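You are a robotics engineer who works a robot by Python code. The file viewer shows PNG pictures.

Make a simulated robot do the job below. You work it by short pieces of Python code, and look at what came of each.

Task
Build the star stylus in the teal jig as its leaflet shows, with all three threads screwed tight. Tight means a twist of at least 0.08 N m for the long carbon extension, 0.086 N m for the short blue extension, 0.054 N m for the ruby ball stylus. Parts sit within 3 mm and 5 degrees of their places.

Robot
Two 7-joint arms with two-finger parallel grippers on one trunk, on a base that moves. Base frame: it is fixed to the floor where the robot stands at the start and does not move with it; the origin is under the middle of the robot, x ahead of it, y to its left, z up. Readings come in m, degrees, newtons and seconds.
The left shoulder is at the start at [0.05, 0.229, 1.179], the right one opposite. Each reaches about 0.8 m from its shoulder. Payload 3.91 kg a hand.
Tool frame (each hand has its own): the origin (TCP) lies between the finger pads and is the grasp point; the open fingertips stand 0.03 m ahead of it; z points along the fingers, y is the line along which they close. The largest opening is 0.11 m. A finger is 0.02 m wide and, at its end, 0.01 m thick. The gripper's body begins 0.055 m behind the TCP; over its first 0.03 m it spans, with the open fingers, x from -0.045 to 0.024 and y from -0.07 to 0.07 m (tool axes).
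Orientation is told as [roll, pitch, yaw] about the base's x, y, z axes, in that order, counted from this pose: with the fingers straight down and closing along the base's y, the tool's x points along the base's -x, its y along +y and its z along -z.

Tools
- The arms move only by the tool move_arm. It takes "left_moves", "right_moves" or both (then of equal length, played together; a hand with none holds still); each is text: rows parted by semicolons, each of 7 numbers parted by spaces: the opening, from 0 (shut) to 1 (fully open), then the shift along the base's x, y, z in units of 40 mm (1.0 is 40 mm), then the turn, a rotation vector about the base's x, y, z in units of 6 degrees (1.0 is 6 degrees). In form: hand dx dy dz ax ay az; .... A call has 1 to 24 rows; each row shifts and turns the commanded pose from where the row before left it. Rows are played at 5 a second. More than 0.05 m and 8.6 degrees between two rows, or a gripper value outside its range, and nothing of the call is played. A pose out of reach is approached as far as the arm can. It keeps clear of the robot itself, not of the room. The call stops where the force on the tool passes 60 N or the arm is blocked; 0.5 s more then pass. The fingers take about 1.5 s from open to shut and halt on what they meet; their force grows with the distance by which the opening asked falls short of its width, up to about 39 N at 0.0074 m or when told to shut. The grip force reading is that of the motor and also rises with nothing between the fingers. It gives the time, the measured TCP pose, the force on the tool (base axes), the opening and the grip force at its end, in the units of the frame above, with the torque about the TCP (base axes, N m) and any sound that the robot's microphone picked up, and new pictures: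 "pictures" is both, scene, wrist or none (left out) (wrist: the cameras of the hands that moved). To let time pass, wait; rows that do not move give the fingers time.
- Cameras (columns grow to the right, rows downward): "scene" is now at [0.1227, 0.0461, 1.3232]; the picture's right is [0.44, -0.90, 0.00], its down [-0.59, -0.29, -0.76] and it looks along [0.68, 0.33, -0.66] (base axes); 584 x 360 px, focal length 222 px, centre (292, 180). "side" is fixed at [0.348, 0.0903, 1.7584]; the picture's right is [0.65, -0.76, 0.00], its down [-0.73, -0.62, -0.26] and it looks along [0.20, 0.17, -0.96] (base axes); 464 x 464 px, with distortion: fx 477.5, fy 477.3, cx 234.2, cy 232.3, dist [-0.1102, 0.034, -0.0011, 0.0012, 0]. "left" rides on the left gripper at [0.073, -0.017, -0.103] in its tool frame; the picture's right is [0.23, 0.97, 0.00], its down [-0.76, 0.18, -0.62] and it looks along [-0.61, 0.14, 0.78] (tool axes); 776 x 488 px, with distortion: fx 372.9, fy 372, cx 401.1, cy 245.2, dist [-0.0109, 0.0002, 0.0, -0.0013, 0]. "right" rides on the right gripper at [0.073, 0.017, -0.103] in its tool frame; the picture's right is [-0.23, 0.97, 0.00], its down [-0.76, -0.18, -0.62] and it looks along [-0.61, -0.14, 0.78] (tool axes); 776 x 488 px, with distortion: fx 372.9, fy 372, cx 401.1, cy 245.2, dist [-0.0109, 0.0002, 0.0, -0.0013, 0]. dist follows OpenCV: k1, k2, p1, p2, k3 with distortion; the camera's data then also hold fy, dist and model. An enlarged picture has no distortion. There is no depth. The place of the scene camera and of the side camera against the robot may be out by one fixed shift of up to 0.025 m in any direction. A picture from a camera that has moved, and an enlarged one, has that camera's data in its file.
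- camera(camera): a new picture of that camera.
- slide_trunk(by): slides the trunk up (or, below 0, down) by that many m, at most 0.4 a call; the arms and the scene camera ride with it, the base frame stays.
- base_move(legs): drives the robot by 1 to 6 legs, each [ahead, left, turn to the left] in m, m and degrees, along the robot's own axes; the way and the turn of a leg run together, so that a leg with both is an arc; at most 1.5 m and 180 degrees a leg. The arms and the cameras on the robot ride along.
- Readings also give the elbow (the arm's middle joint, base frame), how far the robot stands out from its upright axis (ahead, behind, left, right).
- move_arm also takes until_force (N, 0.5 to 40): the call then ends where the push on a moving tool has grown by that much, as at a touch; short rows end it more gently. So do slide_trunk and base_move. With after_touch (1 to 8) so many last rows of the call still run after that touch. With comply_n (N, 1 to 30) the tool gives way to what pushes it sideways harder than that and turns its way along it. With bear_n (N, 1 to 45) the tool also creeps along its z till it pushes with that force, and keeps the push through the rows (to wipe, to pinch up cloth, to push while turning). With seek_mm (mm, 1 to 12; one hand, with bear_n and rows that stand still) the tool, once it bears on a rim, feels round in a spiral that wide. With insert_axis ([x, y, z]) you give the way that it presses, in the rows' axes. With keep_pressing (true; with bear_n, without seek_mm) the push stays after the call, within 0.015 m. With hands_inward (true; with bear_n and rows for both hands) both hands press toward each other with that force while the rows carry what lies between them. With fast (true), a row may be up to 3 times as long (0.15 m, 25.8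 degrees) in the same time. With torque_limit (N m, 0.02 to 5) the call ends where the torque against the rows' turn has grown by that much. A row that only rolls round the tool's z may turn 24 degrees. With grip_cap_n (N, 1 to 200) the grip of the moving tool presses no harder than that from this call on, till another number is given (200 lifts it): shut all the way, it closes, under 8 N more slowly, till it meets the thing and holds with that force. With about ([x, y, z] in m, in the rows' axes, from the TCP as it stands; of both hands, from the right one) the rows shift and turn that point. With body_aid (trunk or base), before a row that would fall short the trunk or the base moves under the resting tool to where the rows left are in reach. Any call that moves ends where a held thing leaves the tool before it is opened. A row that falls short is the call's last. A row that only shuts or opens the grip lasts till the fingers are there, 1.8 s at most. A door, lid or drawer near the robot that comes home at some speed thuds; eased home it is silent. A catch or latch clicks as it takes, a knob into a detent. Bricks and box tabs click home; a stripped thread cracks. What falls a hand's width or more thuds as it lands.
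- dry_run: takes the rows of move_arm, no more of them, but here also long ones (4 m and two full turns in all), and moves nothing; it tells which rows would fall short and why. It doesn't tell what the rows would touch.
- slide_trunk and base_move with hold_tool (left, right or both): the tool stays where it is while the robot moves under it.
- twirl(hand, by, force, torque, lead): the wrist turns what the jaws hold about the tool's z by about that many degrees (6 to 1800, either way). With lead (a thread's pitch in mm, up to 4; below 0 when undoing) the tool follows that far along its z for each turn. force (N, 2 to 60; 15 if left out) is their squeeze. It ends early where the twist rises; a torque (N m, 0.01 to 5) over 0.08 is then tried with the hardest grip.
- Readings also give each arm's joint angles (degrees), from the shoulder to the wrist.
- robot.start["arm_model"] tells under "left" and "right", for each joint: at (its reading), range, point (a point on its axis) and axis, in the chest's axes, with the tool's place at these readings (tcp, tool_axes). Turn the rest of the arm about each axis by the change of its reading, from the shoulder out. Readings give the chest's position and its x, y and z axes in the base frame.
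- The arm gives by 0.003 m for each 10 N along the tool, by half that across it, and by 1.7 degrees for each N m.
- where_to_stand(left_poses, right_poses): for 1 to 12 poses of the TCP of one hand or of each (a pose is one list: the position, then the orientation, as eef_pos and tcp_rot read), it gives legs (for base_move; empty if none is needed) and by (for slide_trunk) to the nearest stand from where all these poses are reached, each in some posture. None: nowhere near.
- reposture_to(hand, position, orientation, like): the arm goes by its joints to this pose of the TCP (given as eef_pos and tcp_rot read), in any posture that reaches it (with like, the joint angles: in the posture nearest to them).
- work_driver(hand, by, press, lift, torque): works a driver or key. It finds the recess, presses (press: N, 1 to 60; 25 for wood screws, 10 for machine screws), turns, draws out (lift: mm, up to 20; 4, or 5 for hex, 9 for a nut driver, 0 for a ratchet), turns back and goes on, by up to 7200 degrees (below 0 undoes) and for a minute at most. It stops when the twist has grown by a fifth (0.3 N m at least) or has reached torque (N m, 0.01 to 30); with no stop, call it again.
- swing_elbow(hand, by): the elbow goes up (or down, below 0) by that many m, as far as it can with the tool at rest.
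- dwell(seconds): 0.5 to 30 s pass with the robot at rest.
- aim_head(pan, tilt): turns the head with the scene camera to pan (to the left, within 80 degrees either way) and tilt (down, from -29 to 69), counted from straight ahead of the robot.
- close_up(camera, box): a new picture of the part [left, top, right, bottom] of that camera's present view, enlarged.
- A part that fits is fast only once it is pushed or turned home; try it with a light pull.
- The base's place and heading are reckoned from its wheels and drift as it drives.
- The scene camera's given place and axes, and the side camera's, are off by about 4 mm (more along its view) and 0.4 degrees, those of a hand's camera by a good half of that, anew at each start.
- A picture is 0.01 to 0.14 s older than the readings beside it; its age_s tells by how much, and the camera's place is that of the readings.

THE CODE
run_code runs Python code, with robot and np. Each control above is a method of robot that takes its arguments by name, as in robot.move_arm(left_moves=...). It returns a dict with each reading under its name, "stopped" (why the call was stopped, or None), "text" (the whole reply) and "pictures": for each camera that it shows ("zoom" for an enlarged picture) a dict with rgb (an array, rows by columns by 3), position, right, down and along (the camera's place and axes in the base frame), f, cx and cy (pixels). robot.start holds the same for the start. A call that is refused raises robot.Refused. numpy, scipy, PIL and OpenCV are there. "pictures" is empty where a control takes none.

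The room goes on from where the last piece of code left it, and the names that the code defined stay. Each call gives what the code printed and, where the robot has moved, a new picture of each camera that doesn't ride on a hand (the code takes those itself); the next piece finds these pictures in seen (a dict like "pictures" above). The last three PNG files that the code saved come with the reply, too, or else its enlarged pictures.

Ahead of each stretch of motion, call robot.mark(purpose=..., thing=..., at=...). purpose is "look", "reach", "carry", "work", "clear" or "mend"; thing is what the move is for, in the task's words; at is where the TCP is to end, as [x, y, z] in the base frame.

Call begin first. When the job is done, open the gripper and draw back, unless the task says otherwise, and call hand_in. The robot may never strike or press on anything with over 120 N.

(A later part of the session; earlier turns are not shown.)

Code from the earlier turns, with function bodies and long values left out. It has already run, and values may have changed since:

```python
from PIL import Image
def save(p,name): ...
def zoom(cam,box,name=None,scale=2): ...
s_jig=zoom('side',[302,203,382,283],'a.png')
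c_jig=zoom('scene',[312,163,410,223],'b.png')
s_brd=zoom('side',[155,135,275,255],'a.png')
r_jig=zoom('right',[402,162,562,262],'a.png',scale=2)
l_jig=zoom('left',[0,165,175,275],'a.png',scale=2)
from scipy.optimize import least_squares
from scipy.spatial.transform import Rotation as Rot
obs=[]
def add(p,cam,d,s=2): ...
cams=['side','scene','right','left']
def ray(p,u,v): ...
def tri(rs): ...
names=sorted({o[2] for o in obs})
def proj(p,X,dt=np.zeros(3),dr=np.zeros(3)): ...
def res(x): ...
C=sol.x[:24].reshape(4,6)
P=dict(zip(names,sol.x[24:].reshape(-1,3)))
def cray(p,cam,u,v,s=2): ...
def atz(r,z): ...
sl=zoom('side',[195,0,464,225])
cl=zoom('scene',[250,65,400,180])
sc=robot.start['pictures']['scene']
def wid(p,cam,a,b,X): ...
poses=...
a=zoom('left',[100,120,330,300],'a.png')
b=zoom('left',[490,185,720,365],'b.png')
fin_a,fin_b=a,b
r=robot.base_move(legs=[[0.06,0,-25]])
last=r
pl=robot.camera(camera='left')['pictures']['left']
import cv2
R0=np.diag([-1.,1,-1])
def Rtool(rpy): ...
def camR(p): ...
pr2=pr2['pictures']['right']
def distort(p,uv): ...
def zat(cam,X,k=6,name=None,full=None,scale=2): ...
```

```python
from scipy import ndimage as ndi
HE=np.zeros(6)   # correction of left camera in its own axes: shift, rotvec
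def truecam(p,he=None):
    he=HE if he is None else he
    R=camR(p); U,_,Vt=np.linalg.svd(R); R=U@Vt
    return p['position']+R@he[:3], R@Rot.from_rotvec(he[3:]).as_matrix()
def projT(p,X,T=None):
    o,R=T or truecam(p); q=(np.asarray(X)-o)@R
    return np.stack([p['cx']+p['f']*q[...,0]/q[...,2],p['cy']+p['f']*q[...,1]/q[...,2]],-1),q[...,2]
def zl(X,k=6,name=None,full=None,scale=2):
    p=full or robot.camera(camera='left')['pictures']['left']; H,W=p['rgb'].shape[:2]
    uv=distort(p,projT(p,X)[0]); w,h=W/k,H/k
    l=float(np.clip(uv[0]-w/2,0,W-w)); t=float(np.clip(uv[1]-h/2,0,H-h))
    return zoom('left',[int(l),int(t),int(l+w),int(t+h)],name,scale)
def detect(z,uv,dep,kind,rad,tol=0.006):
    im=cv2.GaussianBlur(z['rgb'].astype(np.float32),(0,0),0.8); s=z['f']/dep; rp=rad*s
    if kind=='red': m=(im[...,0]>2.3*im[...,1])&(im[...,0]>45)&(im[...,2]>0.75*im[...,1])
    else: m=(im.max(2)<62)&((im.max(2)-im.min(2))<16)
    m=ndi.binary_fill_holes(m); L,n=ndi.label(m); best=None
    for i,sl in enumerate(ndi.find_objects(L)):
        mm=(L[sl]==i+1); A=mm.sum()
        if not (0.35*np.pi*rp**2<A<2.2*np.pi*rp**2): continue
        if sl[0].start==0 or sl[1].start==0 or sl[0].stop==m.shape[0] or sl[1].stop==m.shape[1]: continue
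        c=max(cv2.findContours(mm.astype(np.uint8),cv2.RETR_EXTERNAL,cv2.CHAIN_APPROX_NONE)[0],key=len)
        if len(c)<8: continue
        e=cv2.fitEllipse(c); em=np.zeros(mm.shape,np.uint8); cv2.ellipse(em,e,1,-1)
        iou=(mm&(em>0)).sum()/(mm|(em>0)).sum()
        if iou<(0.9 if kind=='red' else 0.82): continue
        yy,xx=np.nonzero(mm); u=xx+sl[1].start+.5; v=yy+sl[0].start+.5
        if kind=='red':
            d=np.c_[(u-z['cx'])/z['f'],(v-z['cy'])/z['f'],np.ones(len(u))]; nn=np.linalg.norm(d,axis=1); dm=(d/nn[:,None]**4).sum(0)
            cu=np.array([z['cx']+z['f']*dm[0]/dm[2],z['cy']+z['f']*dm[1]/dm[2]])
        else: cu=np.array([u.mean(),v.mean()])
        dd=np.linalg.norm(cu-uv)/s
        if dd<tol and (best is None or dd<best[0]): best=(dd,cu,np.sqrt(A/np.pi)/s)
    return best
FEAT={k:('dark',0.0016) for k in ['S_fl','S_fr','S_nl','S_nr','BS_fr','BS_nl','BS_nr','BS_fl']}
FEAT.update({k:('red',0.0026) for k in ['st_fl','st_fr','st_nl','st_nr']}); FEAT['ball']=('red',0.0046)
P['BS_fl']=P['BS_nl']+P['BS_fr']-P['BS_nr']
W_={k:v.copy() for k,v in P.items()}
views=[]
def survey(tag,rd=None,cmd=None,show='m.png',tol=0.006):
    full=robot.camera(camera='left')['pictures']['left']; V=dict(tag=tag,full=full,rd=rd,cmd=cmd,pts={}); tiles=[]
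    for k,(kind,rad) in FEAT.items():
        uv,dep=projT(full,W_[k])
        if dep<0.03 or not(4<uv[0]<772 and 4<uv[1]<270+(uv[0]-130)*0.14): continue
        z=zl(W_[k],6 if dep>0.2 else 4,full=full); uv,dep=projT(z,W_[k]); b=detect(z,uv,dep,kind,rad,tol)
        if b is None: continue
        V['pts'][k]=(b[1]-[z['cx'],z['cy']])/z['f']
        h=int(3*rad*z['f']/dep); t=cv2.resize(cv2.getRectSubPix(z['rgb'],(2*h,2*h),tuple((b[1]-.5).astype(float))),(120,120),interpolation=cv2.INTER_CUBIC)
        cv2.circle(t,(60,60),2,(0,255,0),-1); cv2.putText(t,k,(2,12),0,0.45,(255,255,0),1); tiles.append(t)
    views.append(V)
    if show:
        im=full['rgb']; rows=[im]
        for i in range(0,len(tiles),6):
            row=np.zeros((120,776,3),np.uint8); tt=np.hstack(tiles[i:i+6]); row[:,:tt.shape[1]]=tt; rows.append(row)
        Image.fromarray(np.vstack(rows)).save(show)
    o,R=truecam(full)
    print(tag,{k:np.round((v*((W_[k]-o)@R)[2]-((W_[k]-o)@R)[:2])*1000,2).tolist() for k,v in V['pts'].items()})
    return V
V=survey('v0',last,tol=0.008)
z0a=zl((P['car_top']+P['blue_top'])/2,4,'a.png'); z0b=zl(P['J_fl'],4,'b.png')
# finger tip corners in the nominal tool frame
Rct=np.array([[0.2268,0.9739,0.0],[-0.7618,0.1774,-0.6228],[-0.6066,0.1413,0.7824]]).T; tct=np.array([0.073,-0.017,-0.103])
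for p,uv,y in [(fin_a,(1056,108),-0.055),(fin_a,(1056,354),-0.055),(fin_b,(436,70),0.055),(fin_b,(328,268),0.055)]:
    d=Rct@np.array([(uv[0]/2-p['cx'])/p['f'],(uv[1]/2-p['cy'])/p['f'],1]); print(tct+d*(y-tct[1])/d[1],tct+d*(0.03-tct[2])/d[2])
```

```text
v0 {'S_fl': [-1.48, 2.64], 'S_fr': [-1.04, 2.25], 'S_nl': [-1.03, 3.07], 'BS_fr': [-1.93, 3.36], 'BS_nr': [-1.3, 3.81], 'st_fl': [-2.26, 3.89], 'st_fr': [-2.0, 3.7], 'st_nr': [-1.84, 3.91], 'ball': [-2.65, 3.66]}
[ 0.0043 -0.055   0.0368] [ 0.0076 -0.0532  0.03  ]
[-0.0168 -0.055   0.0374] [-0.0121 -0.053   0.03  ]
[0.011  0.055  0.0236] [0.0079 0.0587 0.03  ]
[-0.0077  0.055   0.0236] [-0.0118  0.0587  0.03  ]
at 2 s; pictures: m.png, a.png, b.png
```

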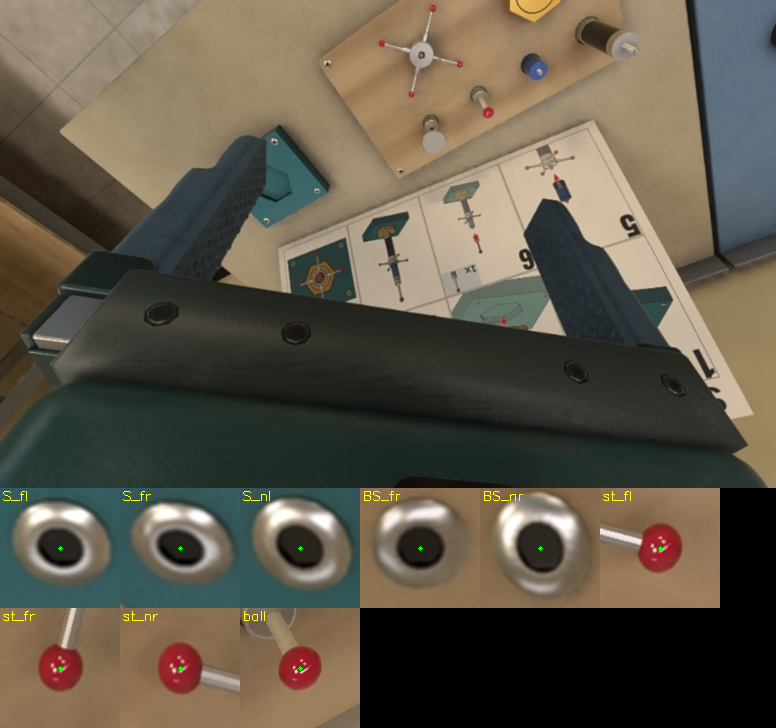

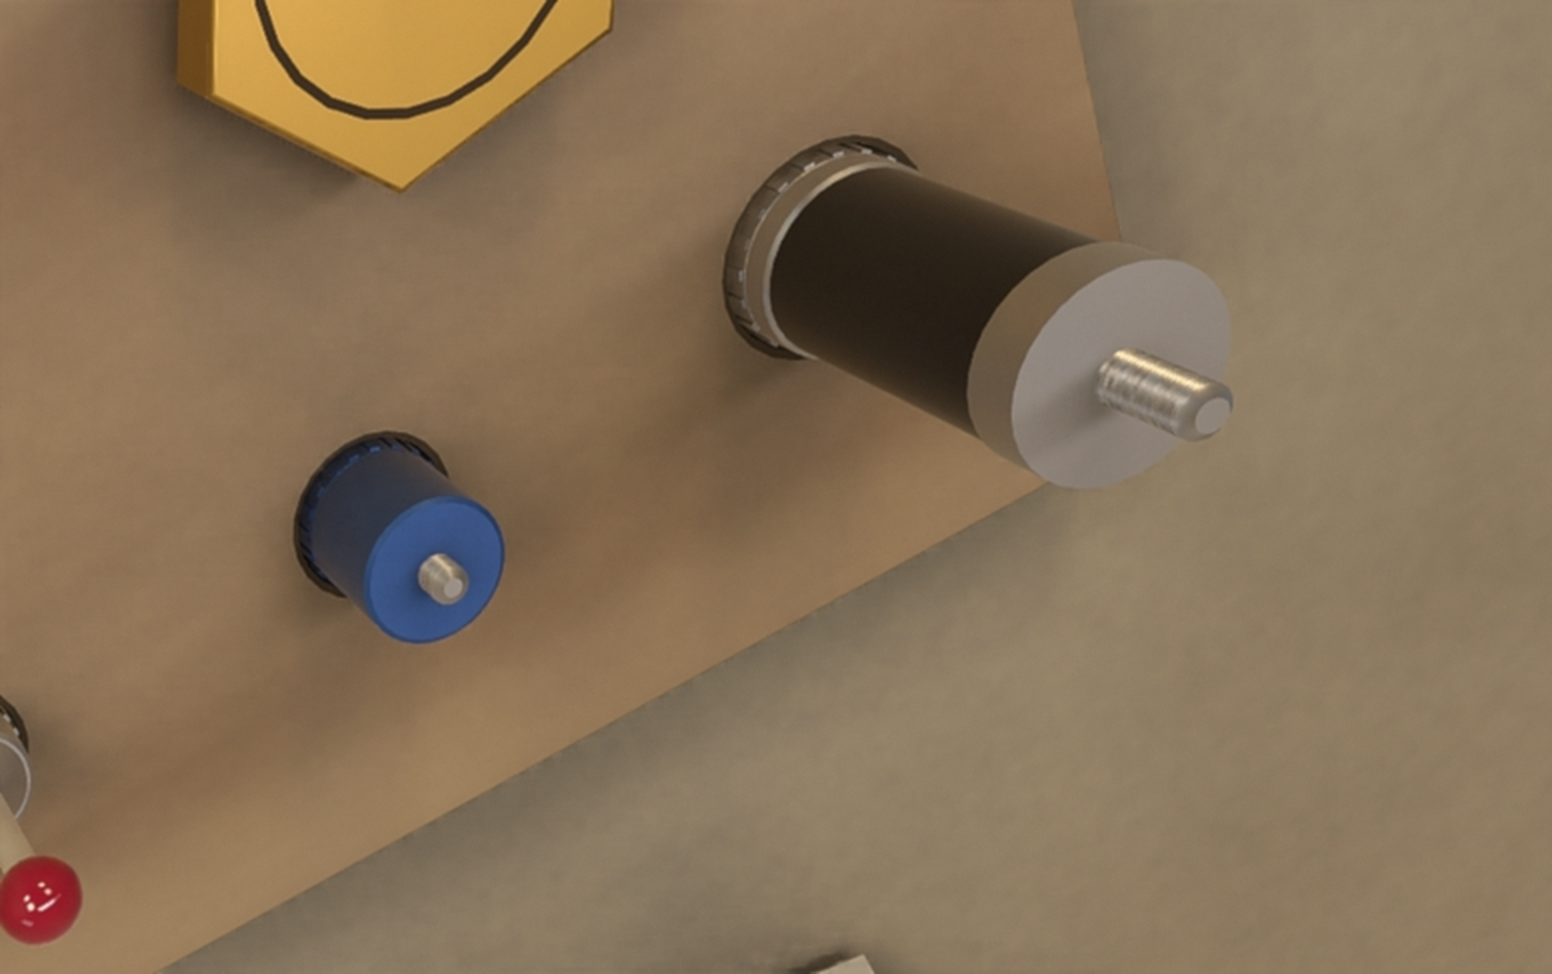

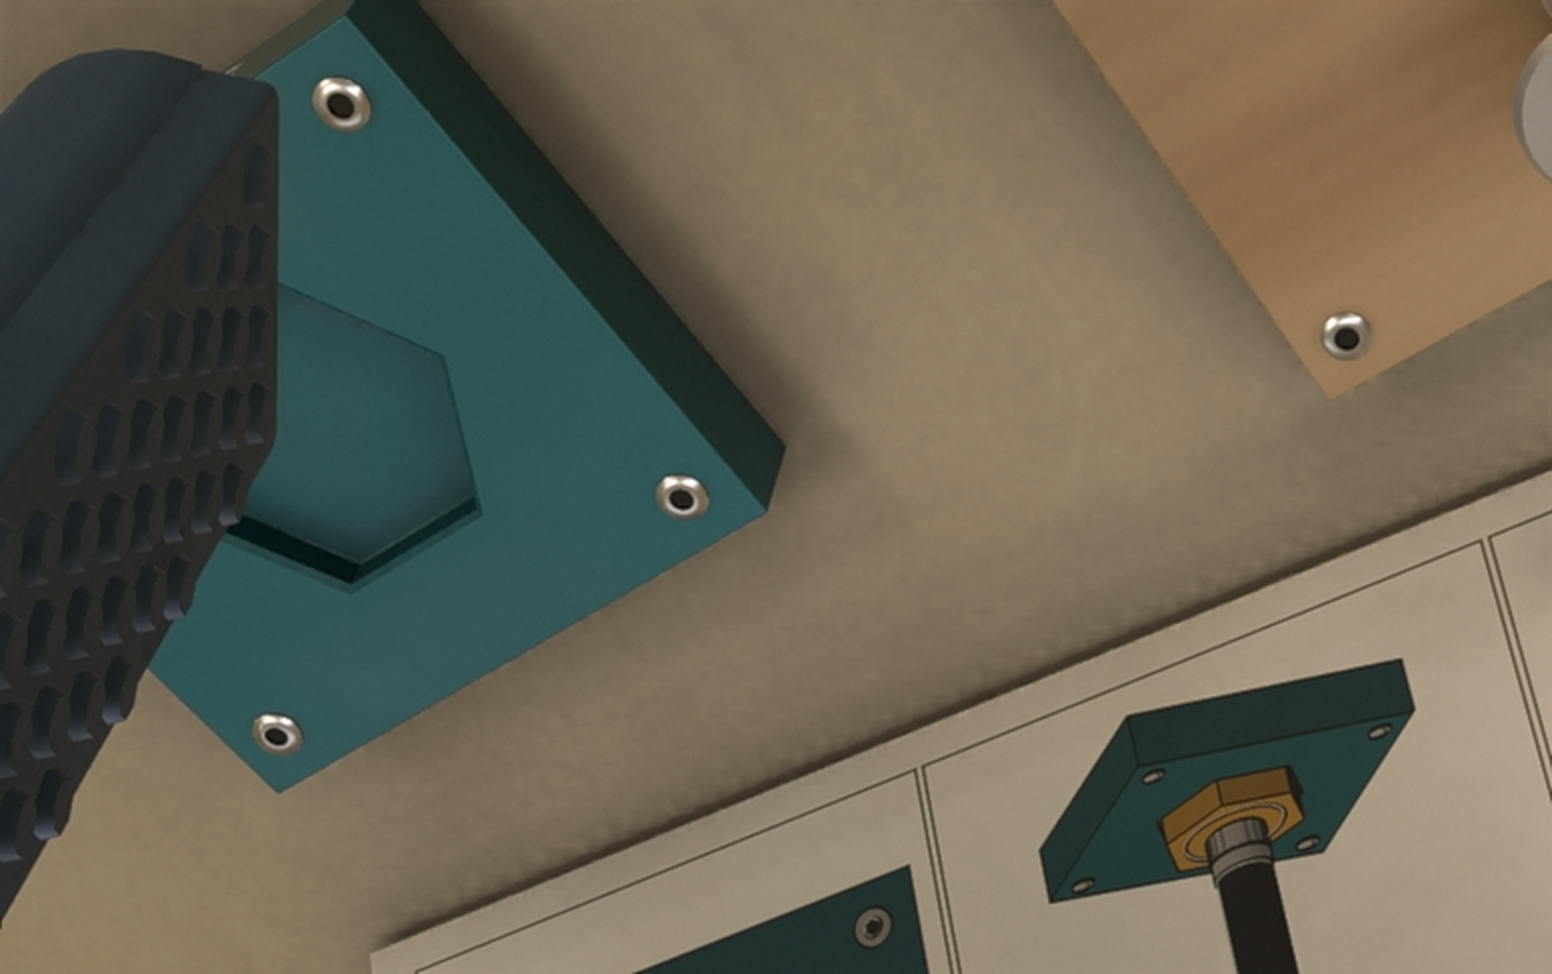

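```python
from scipy.interpolate import PchipInterpolator
U,_,Vt=np.linalg.svd(Rct); Rct=U@Vt
TC=np.array([0.0727,-0.0171,-0.1027])   # reported camera place in tool frame
def tcp_from(p):
    U,_,Vt=np.linalg.svd(camR(p)); R=U@Vt@Rct.T
    return p['position']-R@TC,R
def rpy(R): return Rot.from_matrix(R@R0.T).as_euler('xyz',degrees=True)
def now():
    p=robot.camera(camera='left')['pictures']['left']; return tcp_from(p)
grip=1.0; log=[]
def fmt(rows): return '; '.join(' '.join('%.5f'%x for x in r) for r in rows)
def plan(wps,yaw=None,g=None,v=0.036,w=7.0,n=None,rot_span=(0,1),g_span=(0,0.8),rp=(0,0),start=None,smooth=0.02):
    p0,Rn=start or now(); pts=np.array([p0]+[np.array(x,float) for x in wps])
    seg=np.linalg.norm(np.diff(pts,axis=0),axis=1); s=np.r_[0,np.cumsum(seg)]; L=s[-1]
    dense=[pts[0]]
    for i in range(1,len(pts)-1):
        d=min(smooth,seg[i-1]/2,seg[i]/2); a=pts[i]+(pts[i-1]-pts[i])/seg[i-1]*d; b=pts[i]+(pts[i+1]-pts[i])/seg[i]*d
        dense+=[(1-t)**2*a+2*t*(1-t)*pts[i]+t*t*b for t in np.linspace(0,1,9)]
    dense=np.array(dense+[pts[-1]]); s=np.r_[0,np.cumsum(np.linalg.norm(np.diff(dense,axis=0),axis=1)+1e-9)]; L=s[-1]
    rv=np.zeros(3) if yaw is None else np.degrees(Rot.from_matrix(Rtool([rp[0],rp[1],yaw])@Rn.T).as_rotvec())
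    N=n or 2
    while True:
        t=(np.arange(N)+.5); sp=np.minimum(1,np.minimum(t/2.0,(N-t)/3.0)); f=np.r_[0,np.cumsum(sp)]/sp.sum()
        fr=np.clip((f-rot_span[0])/(rot_span[1]-rot_span[0]),0,1)
        if n or N>=24 or (np.diff(f).max()*L<=v and np.diff(fr).max()*np.linalg.norm(rv)<=w): break
        N+=1
    Q=np.stack([np.interp(f*L,s,dense[:,i]) for i in range(3)],1)
    fg=np.clip((f-g_span[0])/(g_span[1]-g_span[0]),0,1); G=grip+(0 if g is None else (g-grip))*fg
    return [np.r_[G[i+1],(Q[i+1]-Q[i])/0.04,rv*(fr[i+1]-fr[i])/6] for i in range(N)]
def rep(r):
    global last; last=r
    p=robot.camera(camera='left')['pictures']['left']; t,R=tcp_from(p); log.append((r,{k:v for k,v in p.items() if k!='rgb'}))
    skip=('right_','left_elbow','trunk','robot x','stands','chest','head')
    print(' | '.join(l for l in r['text'].split('\n') if l and not l.startswith(skip)))
    print('  stopped',r['stopped'],'TCP(cam)',t,rpy(R)); return r
def play(rows,**kw):
    global grip
    r=robot.move_arm(left_moves=fmt(rows),**kw); grip=rows[-1][0]; return rep(r)
print(now()[0],rpy(now()[1]))
tgt=np.array([0.510,0.361,0.945])
rows=plan([[0.514,0.345,1.0],tgt],yaw=56.1,g=0.56,rot_span=(0,0.92),smooth=0.04)
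print(len(rows)); d=robot.dry_run(left_moves=fmt(rows)); print(d['text'])
```

```text
[0.5361 0.2423 1.1528] [ -0.0348  -0.1632 -25.3085]
16
every row is in reach
at 2 s; pictures: scene, side
```

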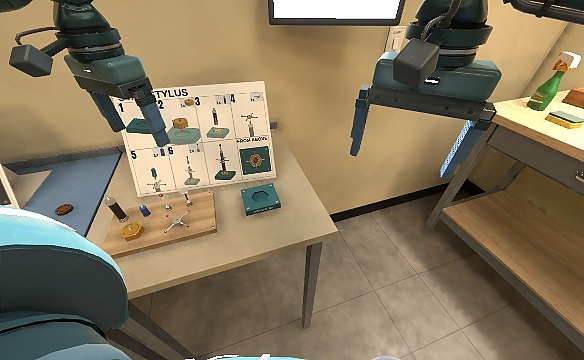

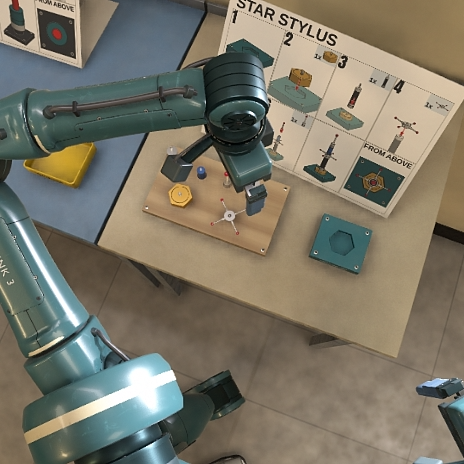

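```python
robot.mark(purpose="reach",thing="hex base",at=[0.510,0.363,0.904])
r=play(rows)
V=survey('v1',r,tol=0.008)
z1a=zl(P['hex_top'],3,'a.png'); z1b=zl((P['blue_top']+P['ball'])/2,3,'b.png')
```

```text
time_s: 5.5 | left_eef_pos: [0.5108, 0.3601, 0.9447] | left_tcp_rot: [0.1, 0.3, 55.7] | left_force: [-0.2, 0.0, -0.5] | left_torque: [0.04, 0.0, 0.0] | left_grip_width: 0.0613 | left_gripper_force: 0.1 | left_joint angles: [26.4, 118.7, -58.6, 114.2, 105.4, -54.9, 80.0] | left joints allow a turn about the tool's z of: [250.0, -130.0]
  stopped None TCP(cam) [0.5109 0.3591 0.9452] [ 0.0267  0.3715 55.7713]
v1 {'BS_nl': [0.03, -0.64], 'st_fl': [-0.49, -1.2], 'ball': [-0.79, -1.22]}
at 5 s; pictures: scene, side, m.png, a.png, b.png
```

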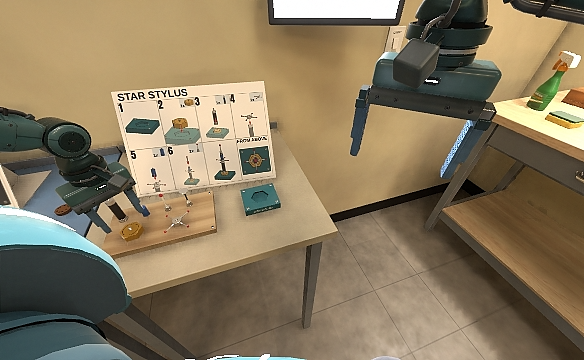

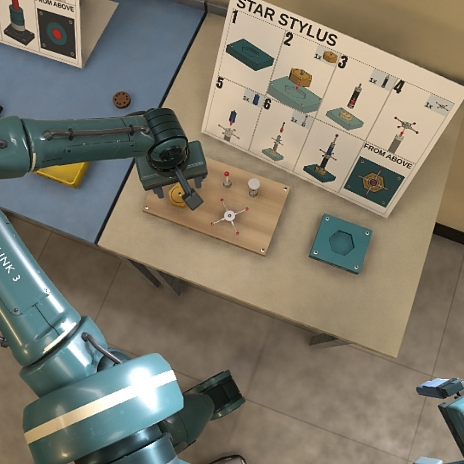

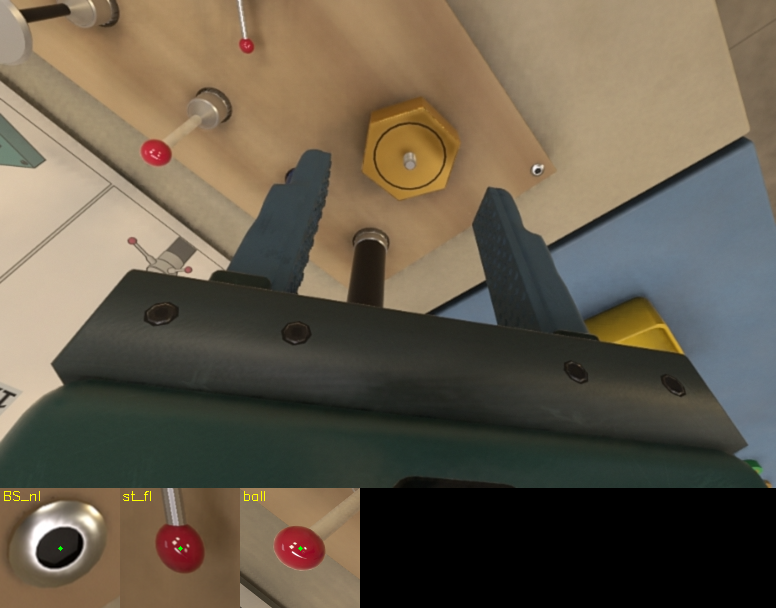

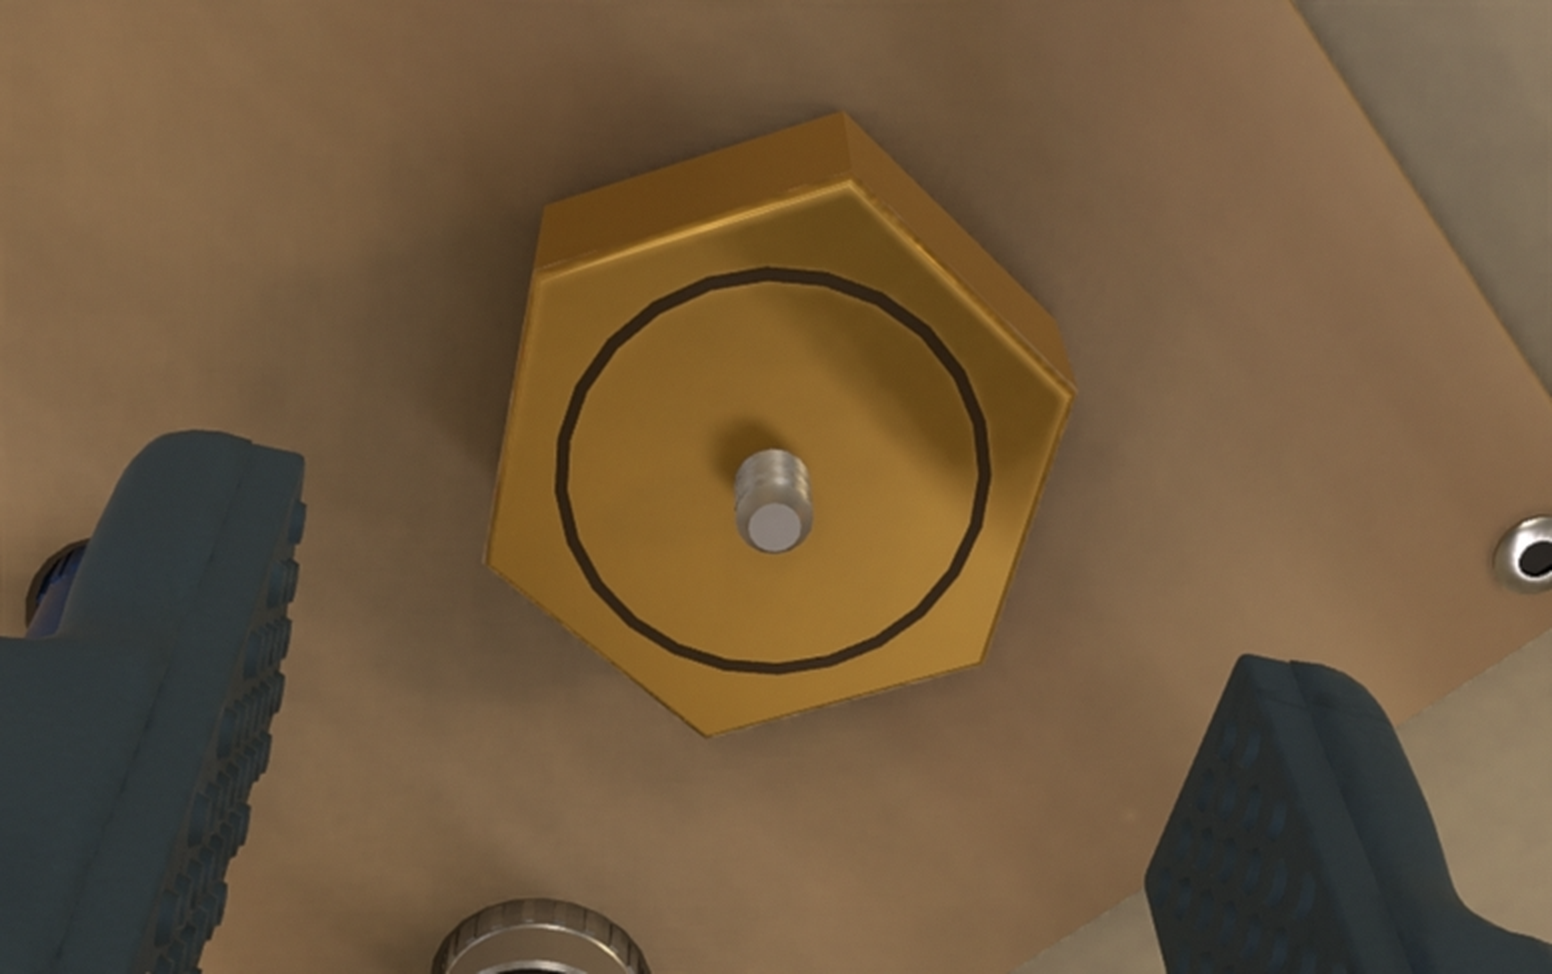

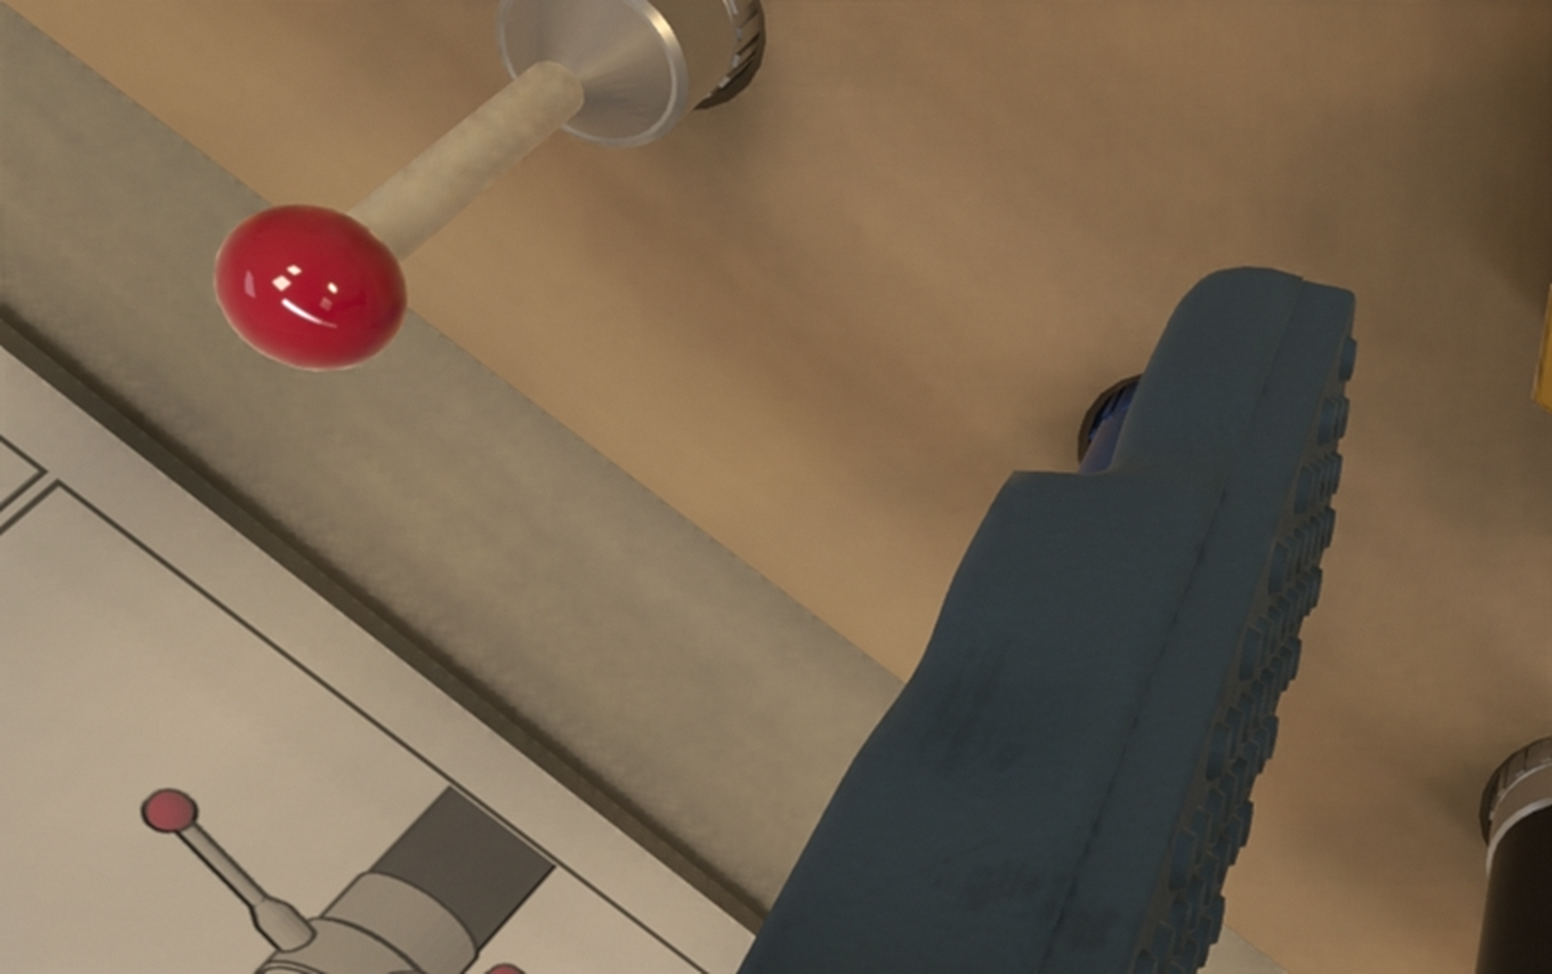

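```python
def man(V,z,d,s=2):
    for k,(u,v) in d.items(): V['pts'][k]=(np.array([u/s,v/s])-[z['cx'],z['cy']])/z['f']
man(views[0],z0a,dict(car_stud=(1212.5,415.5),blue_stud=(453,587),blue_top=(435.5,570),car_top=(1121.5,374),H_fr=(400,194),H_r=(212,96),H_fl=(613,29)))
man(views[0],z0b,dict(J_nl=(347,16),J_fl=(766,511),J_fr=(279,793),P_l=(444,356),P_fl=(484,514),P_fr=(351,594),B_fr=(1331,399)))
man(views[1],z1a,dict(hex_stud=(774.5,527),H_nr=(851,175),H_r=(532,270),H_fr=(483,564),H_fl=(708,739),H_l=(984,664),H_nl=(1078,392)))
fins=[]
def addfin(z,uv,sx,sy,w): fins.append(((np.array(uv)/2-[z['cx'],z['cy']])/z['f'],sx,sy,w))
addfin(fin_a,(1056,108),1,-1,.11);addfin(fin_a,(1056,354),-1,-1,.11);addfin(fin_b,(436,70),1,1,.11);addfin(fin_b,(328,268),-1,1,.11)
addfin(z1a,(1243,651),1,1,.0613);addfin(z1a,(1142,884),-1,1,.0613);addfin(z1a,(305,455),1,-1,.0613)
log0=[(robot.start,l_jig),(views[0]['rd'],pl)]
def update_mount():
    global TC,Rct
    L=log0+log; Rs=[];ts=[];seenp=set()
    for rd,p in L:
        key=tuple(rd['left_eef_pos'])
        if key in seenp: continue
        seenp.add(key); U,_,Vt=np.linalg.svd(camR(p)); Rs.append(Rtool(rd['left_tcp_rot']).T@U@Vt); ts.append((U@Vt).T@(p['position']-rd['left_eef_pos']))
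    Rct=Rot.from_matrix(Rs).mean().as_matrix(); TC=Rct@np.mean(ts,0); print('TC',TC,np.std(ts,0),len(ts))
update_mount()
def solve():
    global HE,W_,C2
    nm=sorted(set(names)|{k for V in views for k in V['pts']}); nv=len(views); idx={k:i for i,k in enumerate(nm)}
    init=np.array([W_[k] for k in nm])
    def f(x,parts=False):
        he=x[:6]; c=x[6:30].reshape(4,6); fe=x[30:33]; vn=x[33:33+6*nv].reshape(nv,6); Q=x[33+6*nv:].reshape(-1,3); r=[];rv=[]
        for p,ci,ii,uv in grp: r.append(((proj(p,Q[ii],c[ci,:3],c[ci,3:])-uv)/0.6).ravel())
        r.append((c[:,:3]/np.array([.013,.013,.004,.004])[:,None]).ravel()); r.append(c[:,3:].ravel()/np.radians(0.35))
        for V,e in zip(views,vn):
            if not V['pts']: continue
            o,R=truecam(V['full'],he+e); q=(Q[[idx[k] for k in V['pts']]]-o)@R; d=np.array(list(V['pts'].values()))*q[:,2:]-q[:,:2]
            rv.append(d.ravel()); r.append((d/(0.00008+0.0002*q[:,2:])).ravel())
        r.append(vn[:,:3].ravel()/0.00015); r.append(vn[:,3:].ravel()/np.radians(0.02))
        o=TC+Rct@he[:3]; R=Rct@Rot.from_rotvec(he[3:]).as_matrix(); rf=[]
        for uv,sx,sy,w in fins:
            q=(np.array([sx*(0.01+fe[0]),sy*(w/2+fe[1]),0.03+fe[2]])-o)@R; rf+=list(uv*q[2]-q[:2])
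        r.append(np.array(rf)/0.0007); r.append((fe-[0,0.0005,0])/0.0005); r.append(he[:3]/0.003); r.append(he[3:]/np.radians(0.25)); r.append((Q-init).ravel()/0.05)
        if parts: return np.concatenate(rv),np.array(rf),vn,fe
        return np.concatenate(r)
    grp={}
    for p,cam,k,u,v in obs: grp.setdefault(id(p),[p,cams.index(cam),[],[]]); grp[id(p)][2].append(idx[k]); grp[id(p)][3].append((u,v))
    grp=[(p,ci,ii,np.array(uv)) for p,ci,ii,uv in grp.values()]
    s=least_squares(f,np.r_[HE,C.ravel(),np.zeros(3+6*nv),init.ravel()],loss='soft_l1',x_scale=1e-3,max_nfev=15)
    HE=s.x[:6]; C2=s.x[6:30].reshape(4,6); W_.update(dict(zip(nm,s.x[33+6*nv:].reshape(-1,3))))
    a,b,vn,fe=f(s.x,True); print('HE tool shift',Rct@HE[:3]*1000,'rot',np.degrees(Rct@HE[3:]),'rms mm',a.std()*1000,'fin',np.round(b*1000,2),'fe',fe*1000,'vn',np.abs(vn[:,:3]).max()*1000)
solve()
t,R=now()
hexc=np.mean([W_[k] for k in W_ if k.startswith('H_')],0); pc=np.mean([W_[k] for k in W_ if k.startswith('P_')],0)
print('tcp',t,rpy(R)); print('hex',hexc,W_['hex_stud'],'pocket',pc,np.mean([W_[k] for k in W_ if k.startswith('S_')],0))
def hexyaw(pre):
    c=np.mean([W_[k] for k in W_ if k.startswith(pre)],0); zz=np.mean([np.exp(6j*np.arctan2(*(W_[k]-c)[[1,0]])) for k in W_ if k.startswith(pre)]); return (np.degrees(np.angle(zz))/6)%60
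print(hexyaw('H_'),hexyaw('P_'))
for k in ['BS_fr','BS_nl','BS_nr','S_fl','S_nr','B_fr','B_nl','car_top','car_stud','blue_top','blue_stud','ball','st_top']: print(k,W_[k])
```

```text
TC [ 0.0723 -0.0174 -0.1029] [0.0002 0.0005 0.0013] 3
HE tool shift [ 1.2051 -0.1765 -0.0151] rot [-0.0012  0.0312 -0.0528] rms mm 0.11186190717912015 fin [1.72 1.67 1.91 1.52 1.59 1.2  1.74 0.99 2.02 1.4  2.03 1.31 1.25 1.57] fe [-0.1438  0.3391 -0.557 ] vn 1.7333081589553636
tcp [0.5104 0.359  0.9451] [ 0.0983  0.3751 55.7309]
hex [0.5085 0.3647 0.8815] [0.5086 0.3649 0.8893] pocket [0.6393 0.0647 0.8708] [0.6392 0.0647 0.872 ]
56.35685307076061 49.447373783566626
BS_fr [0.6563 0.2172 0.8678]
BS_nl [0.449 0.403 0.867]
BS_nr [0.5301 0.1726 0.8675]
S_fl [0.6595 0.1154 0.872 ]
S_nr [0.6189 0.0141 0.8721]
B_fr [0.6663 0.2126 0.8662]
B_nl [0.4393 0.408  0.8651]
car_top [0.5525 0.4162 0.9387]
car_stud [0.5529 0.4166 0.9555]
blue_top [0.5708 0.3642 0.8924]
blue_stud [0.5709 0.3643 0.8993]
ball [0.589  0.3122 0.9203]
st_top [0.5378 0.2624 0.8836]
at 5 s; pictures: none, as the robot has not moved
```

```python
def solve():
    global HE,W_,C2
    nm=sorted(set(names)|{k for V in views for k in V['pts']}); nv=len(views); idx={k:i for i,k in enumerate(nm)}
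    init=np.array([W_[k] for k in nm])
    lev=[[idx[k] for k in nm if k.startswith(pre)] for pre in ('S_','BS_','J_','B_','P_','H_')]+[[idx[k] for k in nm if k[:3] in('Jb_','Bb_')]]
    def f(x,parts=False):
        x=x*1e-3
        he=x[:6]; c=x[6:30].reshape(4,6); fe=x[30:33]; vn=x[33:33+6*nv].reshape(nv,6); Q=init+x[33+6*nv:].reshape(-1,3); r=[];rv=[]
        for p,ci,ii,uv in grp: r.append(((proj(p,Q[ii],c[ci,:3],c[ci,3:])-uv)/0.6).ravel())
        r.append((c[:,:3]/np.array([.013,.013,.004,.004])[:,None]).ravel()); r.append(c[:,3:].ravel()/np.radians(0.35))
        for V,e in zip(views,vn):
            if not V['pts']: continue
            o,R=truecam(V['full'],he+e); q=(Q[[idx[k] for k in V['pts']]]-o)@R; d=np.array(list(V['pts'].values()))*q[:,2:]-q[:,:2]
            rv.append(d.ravel()); r.append((d/(0.00008+0.0002*q[:,2:])).ravel())
        r.append(vn[:,:3].ravel()/0.00015); r.append(vn[:,3:].ravel()/np.radians(0.02))
        for ii in lev: r.append((Q[ii,2]-Q[ii,2].mean())/0.0002)
        o=TC+Rct@he[:3]; R=Rct@Rot.from_rotvec(he[3:]).as_matrix(); rf=[]
        for uv,sx,sy,w in fins:
            q=(np.array([sx*(0.01+fe[0]),sy*(w/2+fe[1]),0.03+fe[2]])-o)@R; rf+=list(uv*q[2]-q[:2])
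        r.append(np.array(rf)/FW); r.append((fe-[0,0.0005,0])/0.0005); r.append(he[:3]/0.003); r.append(he[3:]/np.radians(0.25)); r.append((Q-init).ravel()/0.1)
        if parts: return np.concatenate(rv),np.array(rf),vn,fe
        return np.concatenate(r)
    grp={}
    for p,cam,k,u,v in obs: grp.setdefault(id(p),[p,cams.index(cam),[],[]]); grp[id(p)][2].append(idx[k]); grp[id(p)][3].append((u,v))
    grp=[(p,ci,ii,np.array(uv)) for p,ci,ii,uv in grp.values()]
    x=np.r_[HE,C.ravel(),np.zeros(3+6*nv),0*init.ravel()]*1e3
    for it in range(3):
        r0=f(x); J=np.stack([(f(x+1e-3*e)-r0)/1e-3 for e in np.eye(len(x))],1); dx=np.linalg.lstsq(J,-r0,rcond=None)[0]; x=x+dx
    sd=np.sqrt(np.diag(np.linalg.inv(J.T@J)))
    a,b,vn,fe=f(x,True); x=x*1e-3
    HE=x[:6]; C2=x[6:30].reshape(4,6); W_.update(dict(zip(nm,init+x[33+6*nv:].reshape(-1,3))))
    for V,e in zip(views,vn): V['e']=e
    print('HE tool shift',Rct@HE[:3]*1000,'sd',sd[:6],'rot',np.degrees(Rct@HE[3:]),'rms mm',a.std()*1000,'max',np.abs(a).max()*1000,'\n fin',np.round(b*1000,2),'fe',fe*1000,'vn',np.abs(vn[:,:3]).max(1)*1000)
def summary(keys):
    t,R=now(); print('tcp',t,rpy(R))
    print('hex',np.mean([W_[k] for k in W_ if k.startswith('H_')],0),'pocket',np.mean([W_[k] for k in W_ if k.startswith('P_')],0),np.mean([W_[k] for k in W_ if k.startswith('S_')],0),hexyaw('H_'),hexyaw('P_'))
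    print({k:np.round(W_[k],4).tolist() for k in keys})
for FW in (0.02,0.0007):
    solve(); summary(['hex_stud','B_fr','B_nl','car_top','car_stud','blue_top','blue_stud','ball','st_top'])
```

```text
HE tool shift [ 1.9083 -1.9774  0.0927] sd [0.6148 1.2938 1.5736 1.4848 2.0791 2.2082] rot [ 0.0497 -0.0149 -0.0162] rms mm 0.08030337623971565 max 0.2324181311104817 
 fin [-0.27  1.04 -0.1   0.77 -0.04  0.66  0.17  0.33  0.27  0.83  0.32  0.62 -0.57  0.98] fe [-0.0012  0.5009 -0.0018] vn [0.0192 0.0149]
tcp [0.5104 0.359  0.9451] [ 0.0983  0.3751 55.7309]
hex [0.5089 0.3608 0.8821] pocket [0.6394 0.0611 0.8705] [0.6394 0.0611 0.8717] 56.22018676166121 49.459685084563716
{'hex_stud': [0.509, 0.3609, 0.8898], 'B_fr': [0.6666, 0.2089, 0.866], 'B_nl': [0.4397, 0.404, 0.866], 'car_top': [0.5526, 0.412, 0.9393], 'car_stud': [0.5531, 0.4124, 0.9562], 'blue_top': [0.571, 0.3602, 0.8929], 'blue_stud': [0.5711, 0.3603, 0.8996], 'ball': [0.5892, 0.3085, 0.9204], 'st_top': [0.5381, 0.2586, 0.8839]}
HE tool shift [ 2.0586 -1.8922  1.1248] sd [0.4071 0.4582 0.7419 1.3272 1.9924 1.6066] rot [ 0.071  -0.0249  0.0151] rms mm 0.08027446442607022 max 0.23505041079838196 
 fin [ 0.02  0.3   0.17  0.27 -0.23 -0.15 -0.14 -0.26  0.2   0.04  0.14  0.06 -0.4   0.22] fe [-0.1907  0.4784 -0.0657] vn [0.0142 0.0299]
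tcp [0.5104 0.359  0.9451] [ 0.0983  0.3751 55.7309]
hex [0.5089 0.3607 0.881 ] pocket [0.6392 0.061  0.8695] [0.6392 0.061  0.8707] 56.19223976475959 49.43278378166099
{'hex_stud': [0.5089, 0.3609, 0.8888], 'B_fr': [0.6665, 0.2087, 0.865], 'B_nl': [0.4397, 0.4039, 0.865], 'car_top': [0.5526, 0.4119, 0.9383], 'car_stud': [0.553, 0.4123, 0.9551], 'blue_top': [0.5709, 0.3601, 0.8919], 'blue_stud': [0.5711, 0.3602, 0.8986], 'ball': [0.5891, 0.3084, 0.9194], 'st_top': [0.538, 0.2585, 0.8829]}
at 5 s; pictures: none, as the robot has not moved
```

```python
robot.mark(purpose="reach",thing="hex base",at=[0.5089,0.3607,0.903])
r=play(plan([[0.5089,0.3607,0.903]],yaw=56.2,g=0.48,n=5))
t,R=now(); print(R.T@(np.array([0.5089,0.3607,0.873])-t))
```

```text
time_s: 6.8 | left_eef_pos: [0.5101, 0.3613, 0.9025] | left_tcp_rot: [0.0, -0.4, 56.2] | left_force: [0.5, -0.4, 0.3] | left_torque: [0.03, 0.0, 0.03] | left_grip_width: 0.0532 | left_gripper_force: 0.0 | left_joint angles: [23.4, 114.2, -61.6, 112.9, 99.6, -49.4, 83.7] | left joints allow a turn about the tool's z of: [250.0, -90.0]
  stopped None TCP(cam) [0.5084 0.3616 0.902 ] [ 0.0721 -0.3863 56.0362]
[ 0.0007 -0.001   0.029 ]
at 7 s; pictures: scene, side
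```

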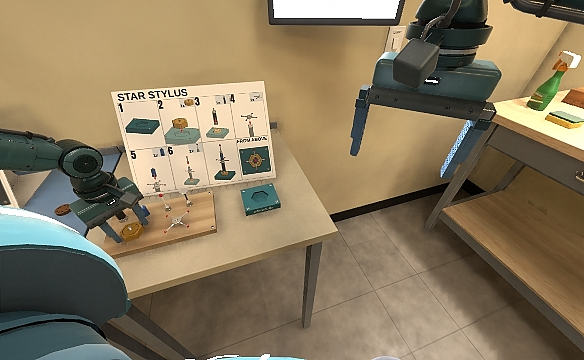

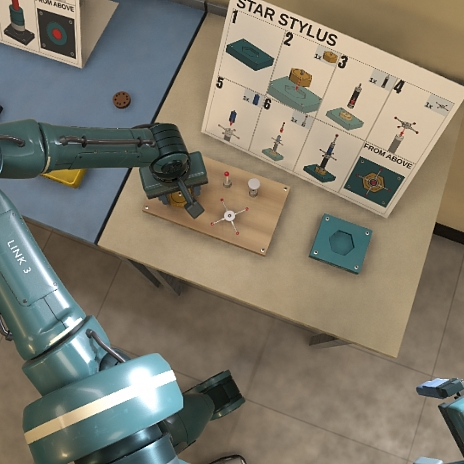

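```python
CMD=[np.array([0.5080,0.3626,0.9028]),Rtool([-0.03,-0.375,56.5])]
def play(rows,**kw):
    global grip
    r=robot.move_arm(left_moves=fmt(rows),**kw); grip=rows[-1][0]
    for x in rows:
        CMD[0]=CMD[0]+np.array(x[1:4])*0.04; CMD[1]=Rot.from_rotvec(np.radians(np.array(x[4:7])*6.)).as_matrix()@CMD[1]
    rep(r); print('  CMD',CMD[0],rpy(CMD[1])); return r
V=survey('v2',last,show=None); z2a=zl(W_['hex_top'],3,'b.png',scale=1)
r=play([[0.45,0,0,0.03,0,0,0],[0,0,0,0,0,0,0]])
z2b=zl(W_['hex_top'],3,'a.png')
```

```text
v2 {'BS_nl': [1.02, 0.26], 'st_fl': [2.27, 0.45], 'ball': [2.52, -0.13]}
time_s: 7.7 | left_eef_pos: [0.5086, 0.362, 0.9027] | left_tcp_rot: [0.0, -0.4, 56.5] | left_force: [0.1, 0.6, -0.1] | left_torque: [-0.04, 0.0, 0.0] | left_grip_width: 0.0422 | left_gripper_force: 39.2 | left_joint angles: [23.5, 114.3, -61.6, 112.9, 99.8, -49.4, 83.9] | left joints allow a turn about the tool's z of: [250.0, -90.0]
  stopped None TCP(cam) [0.5084 0.3617 0.9029] [ 0.0348 -0.3784 56.5002]
  CMD [0.508  0.3626 0.904 ] [-0.03  -0.375 56.5  ]
at 8 s; pictures: scene, side, b.png, a.png
```

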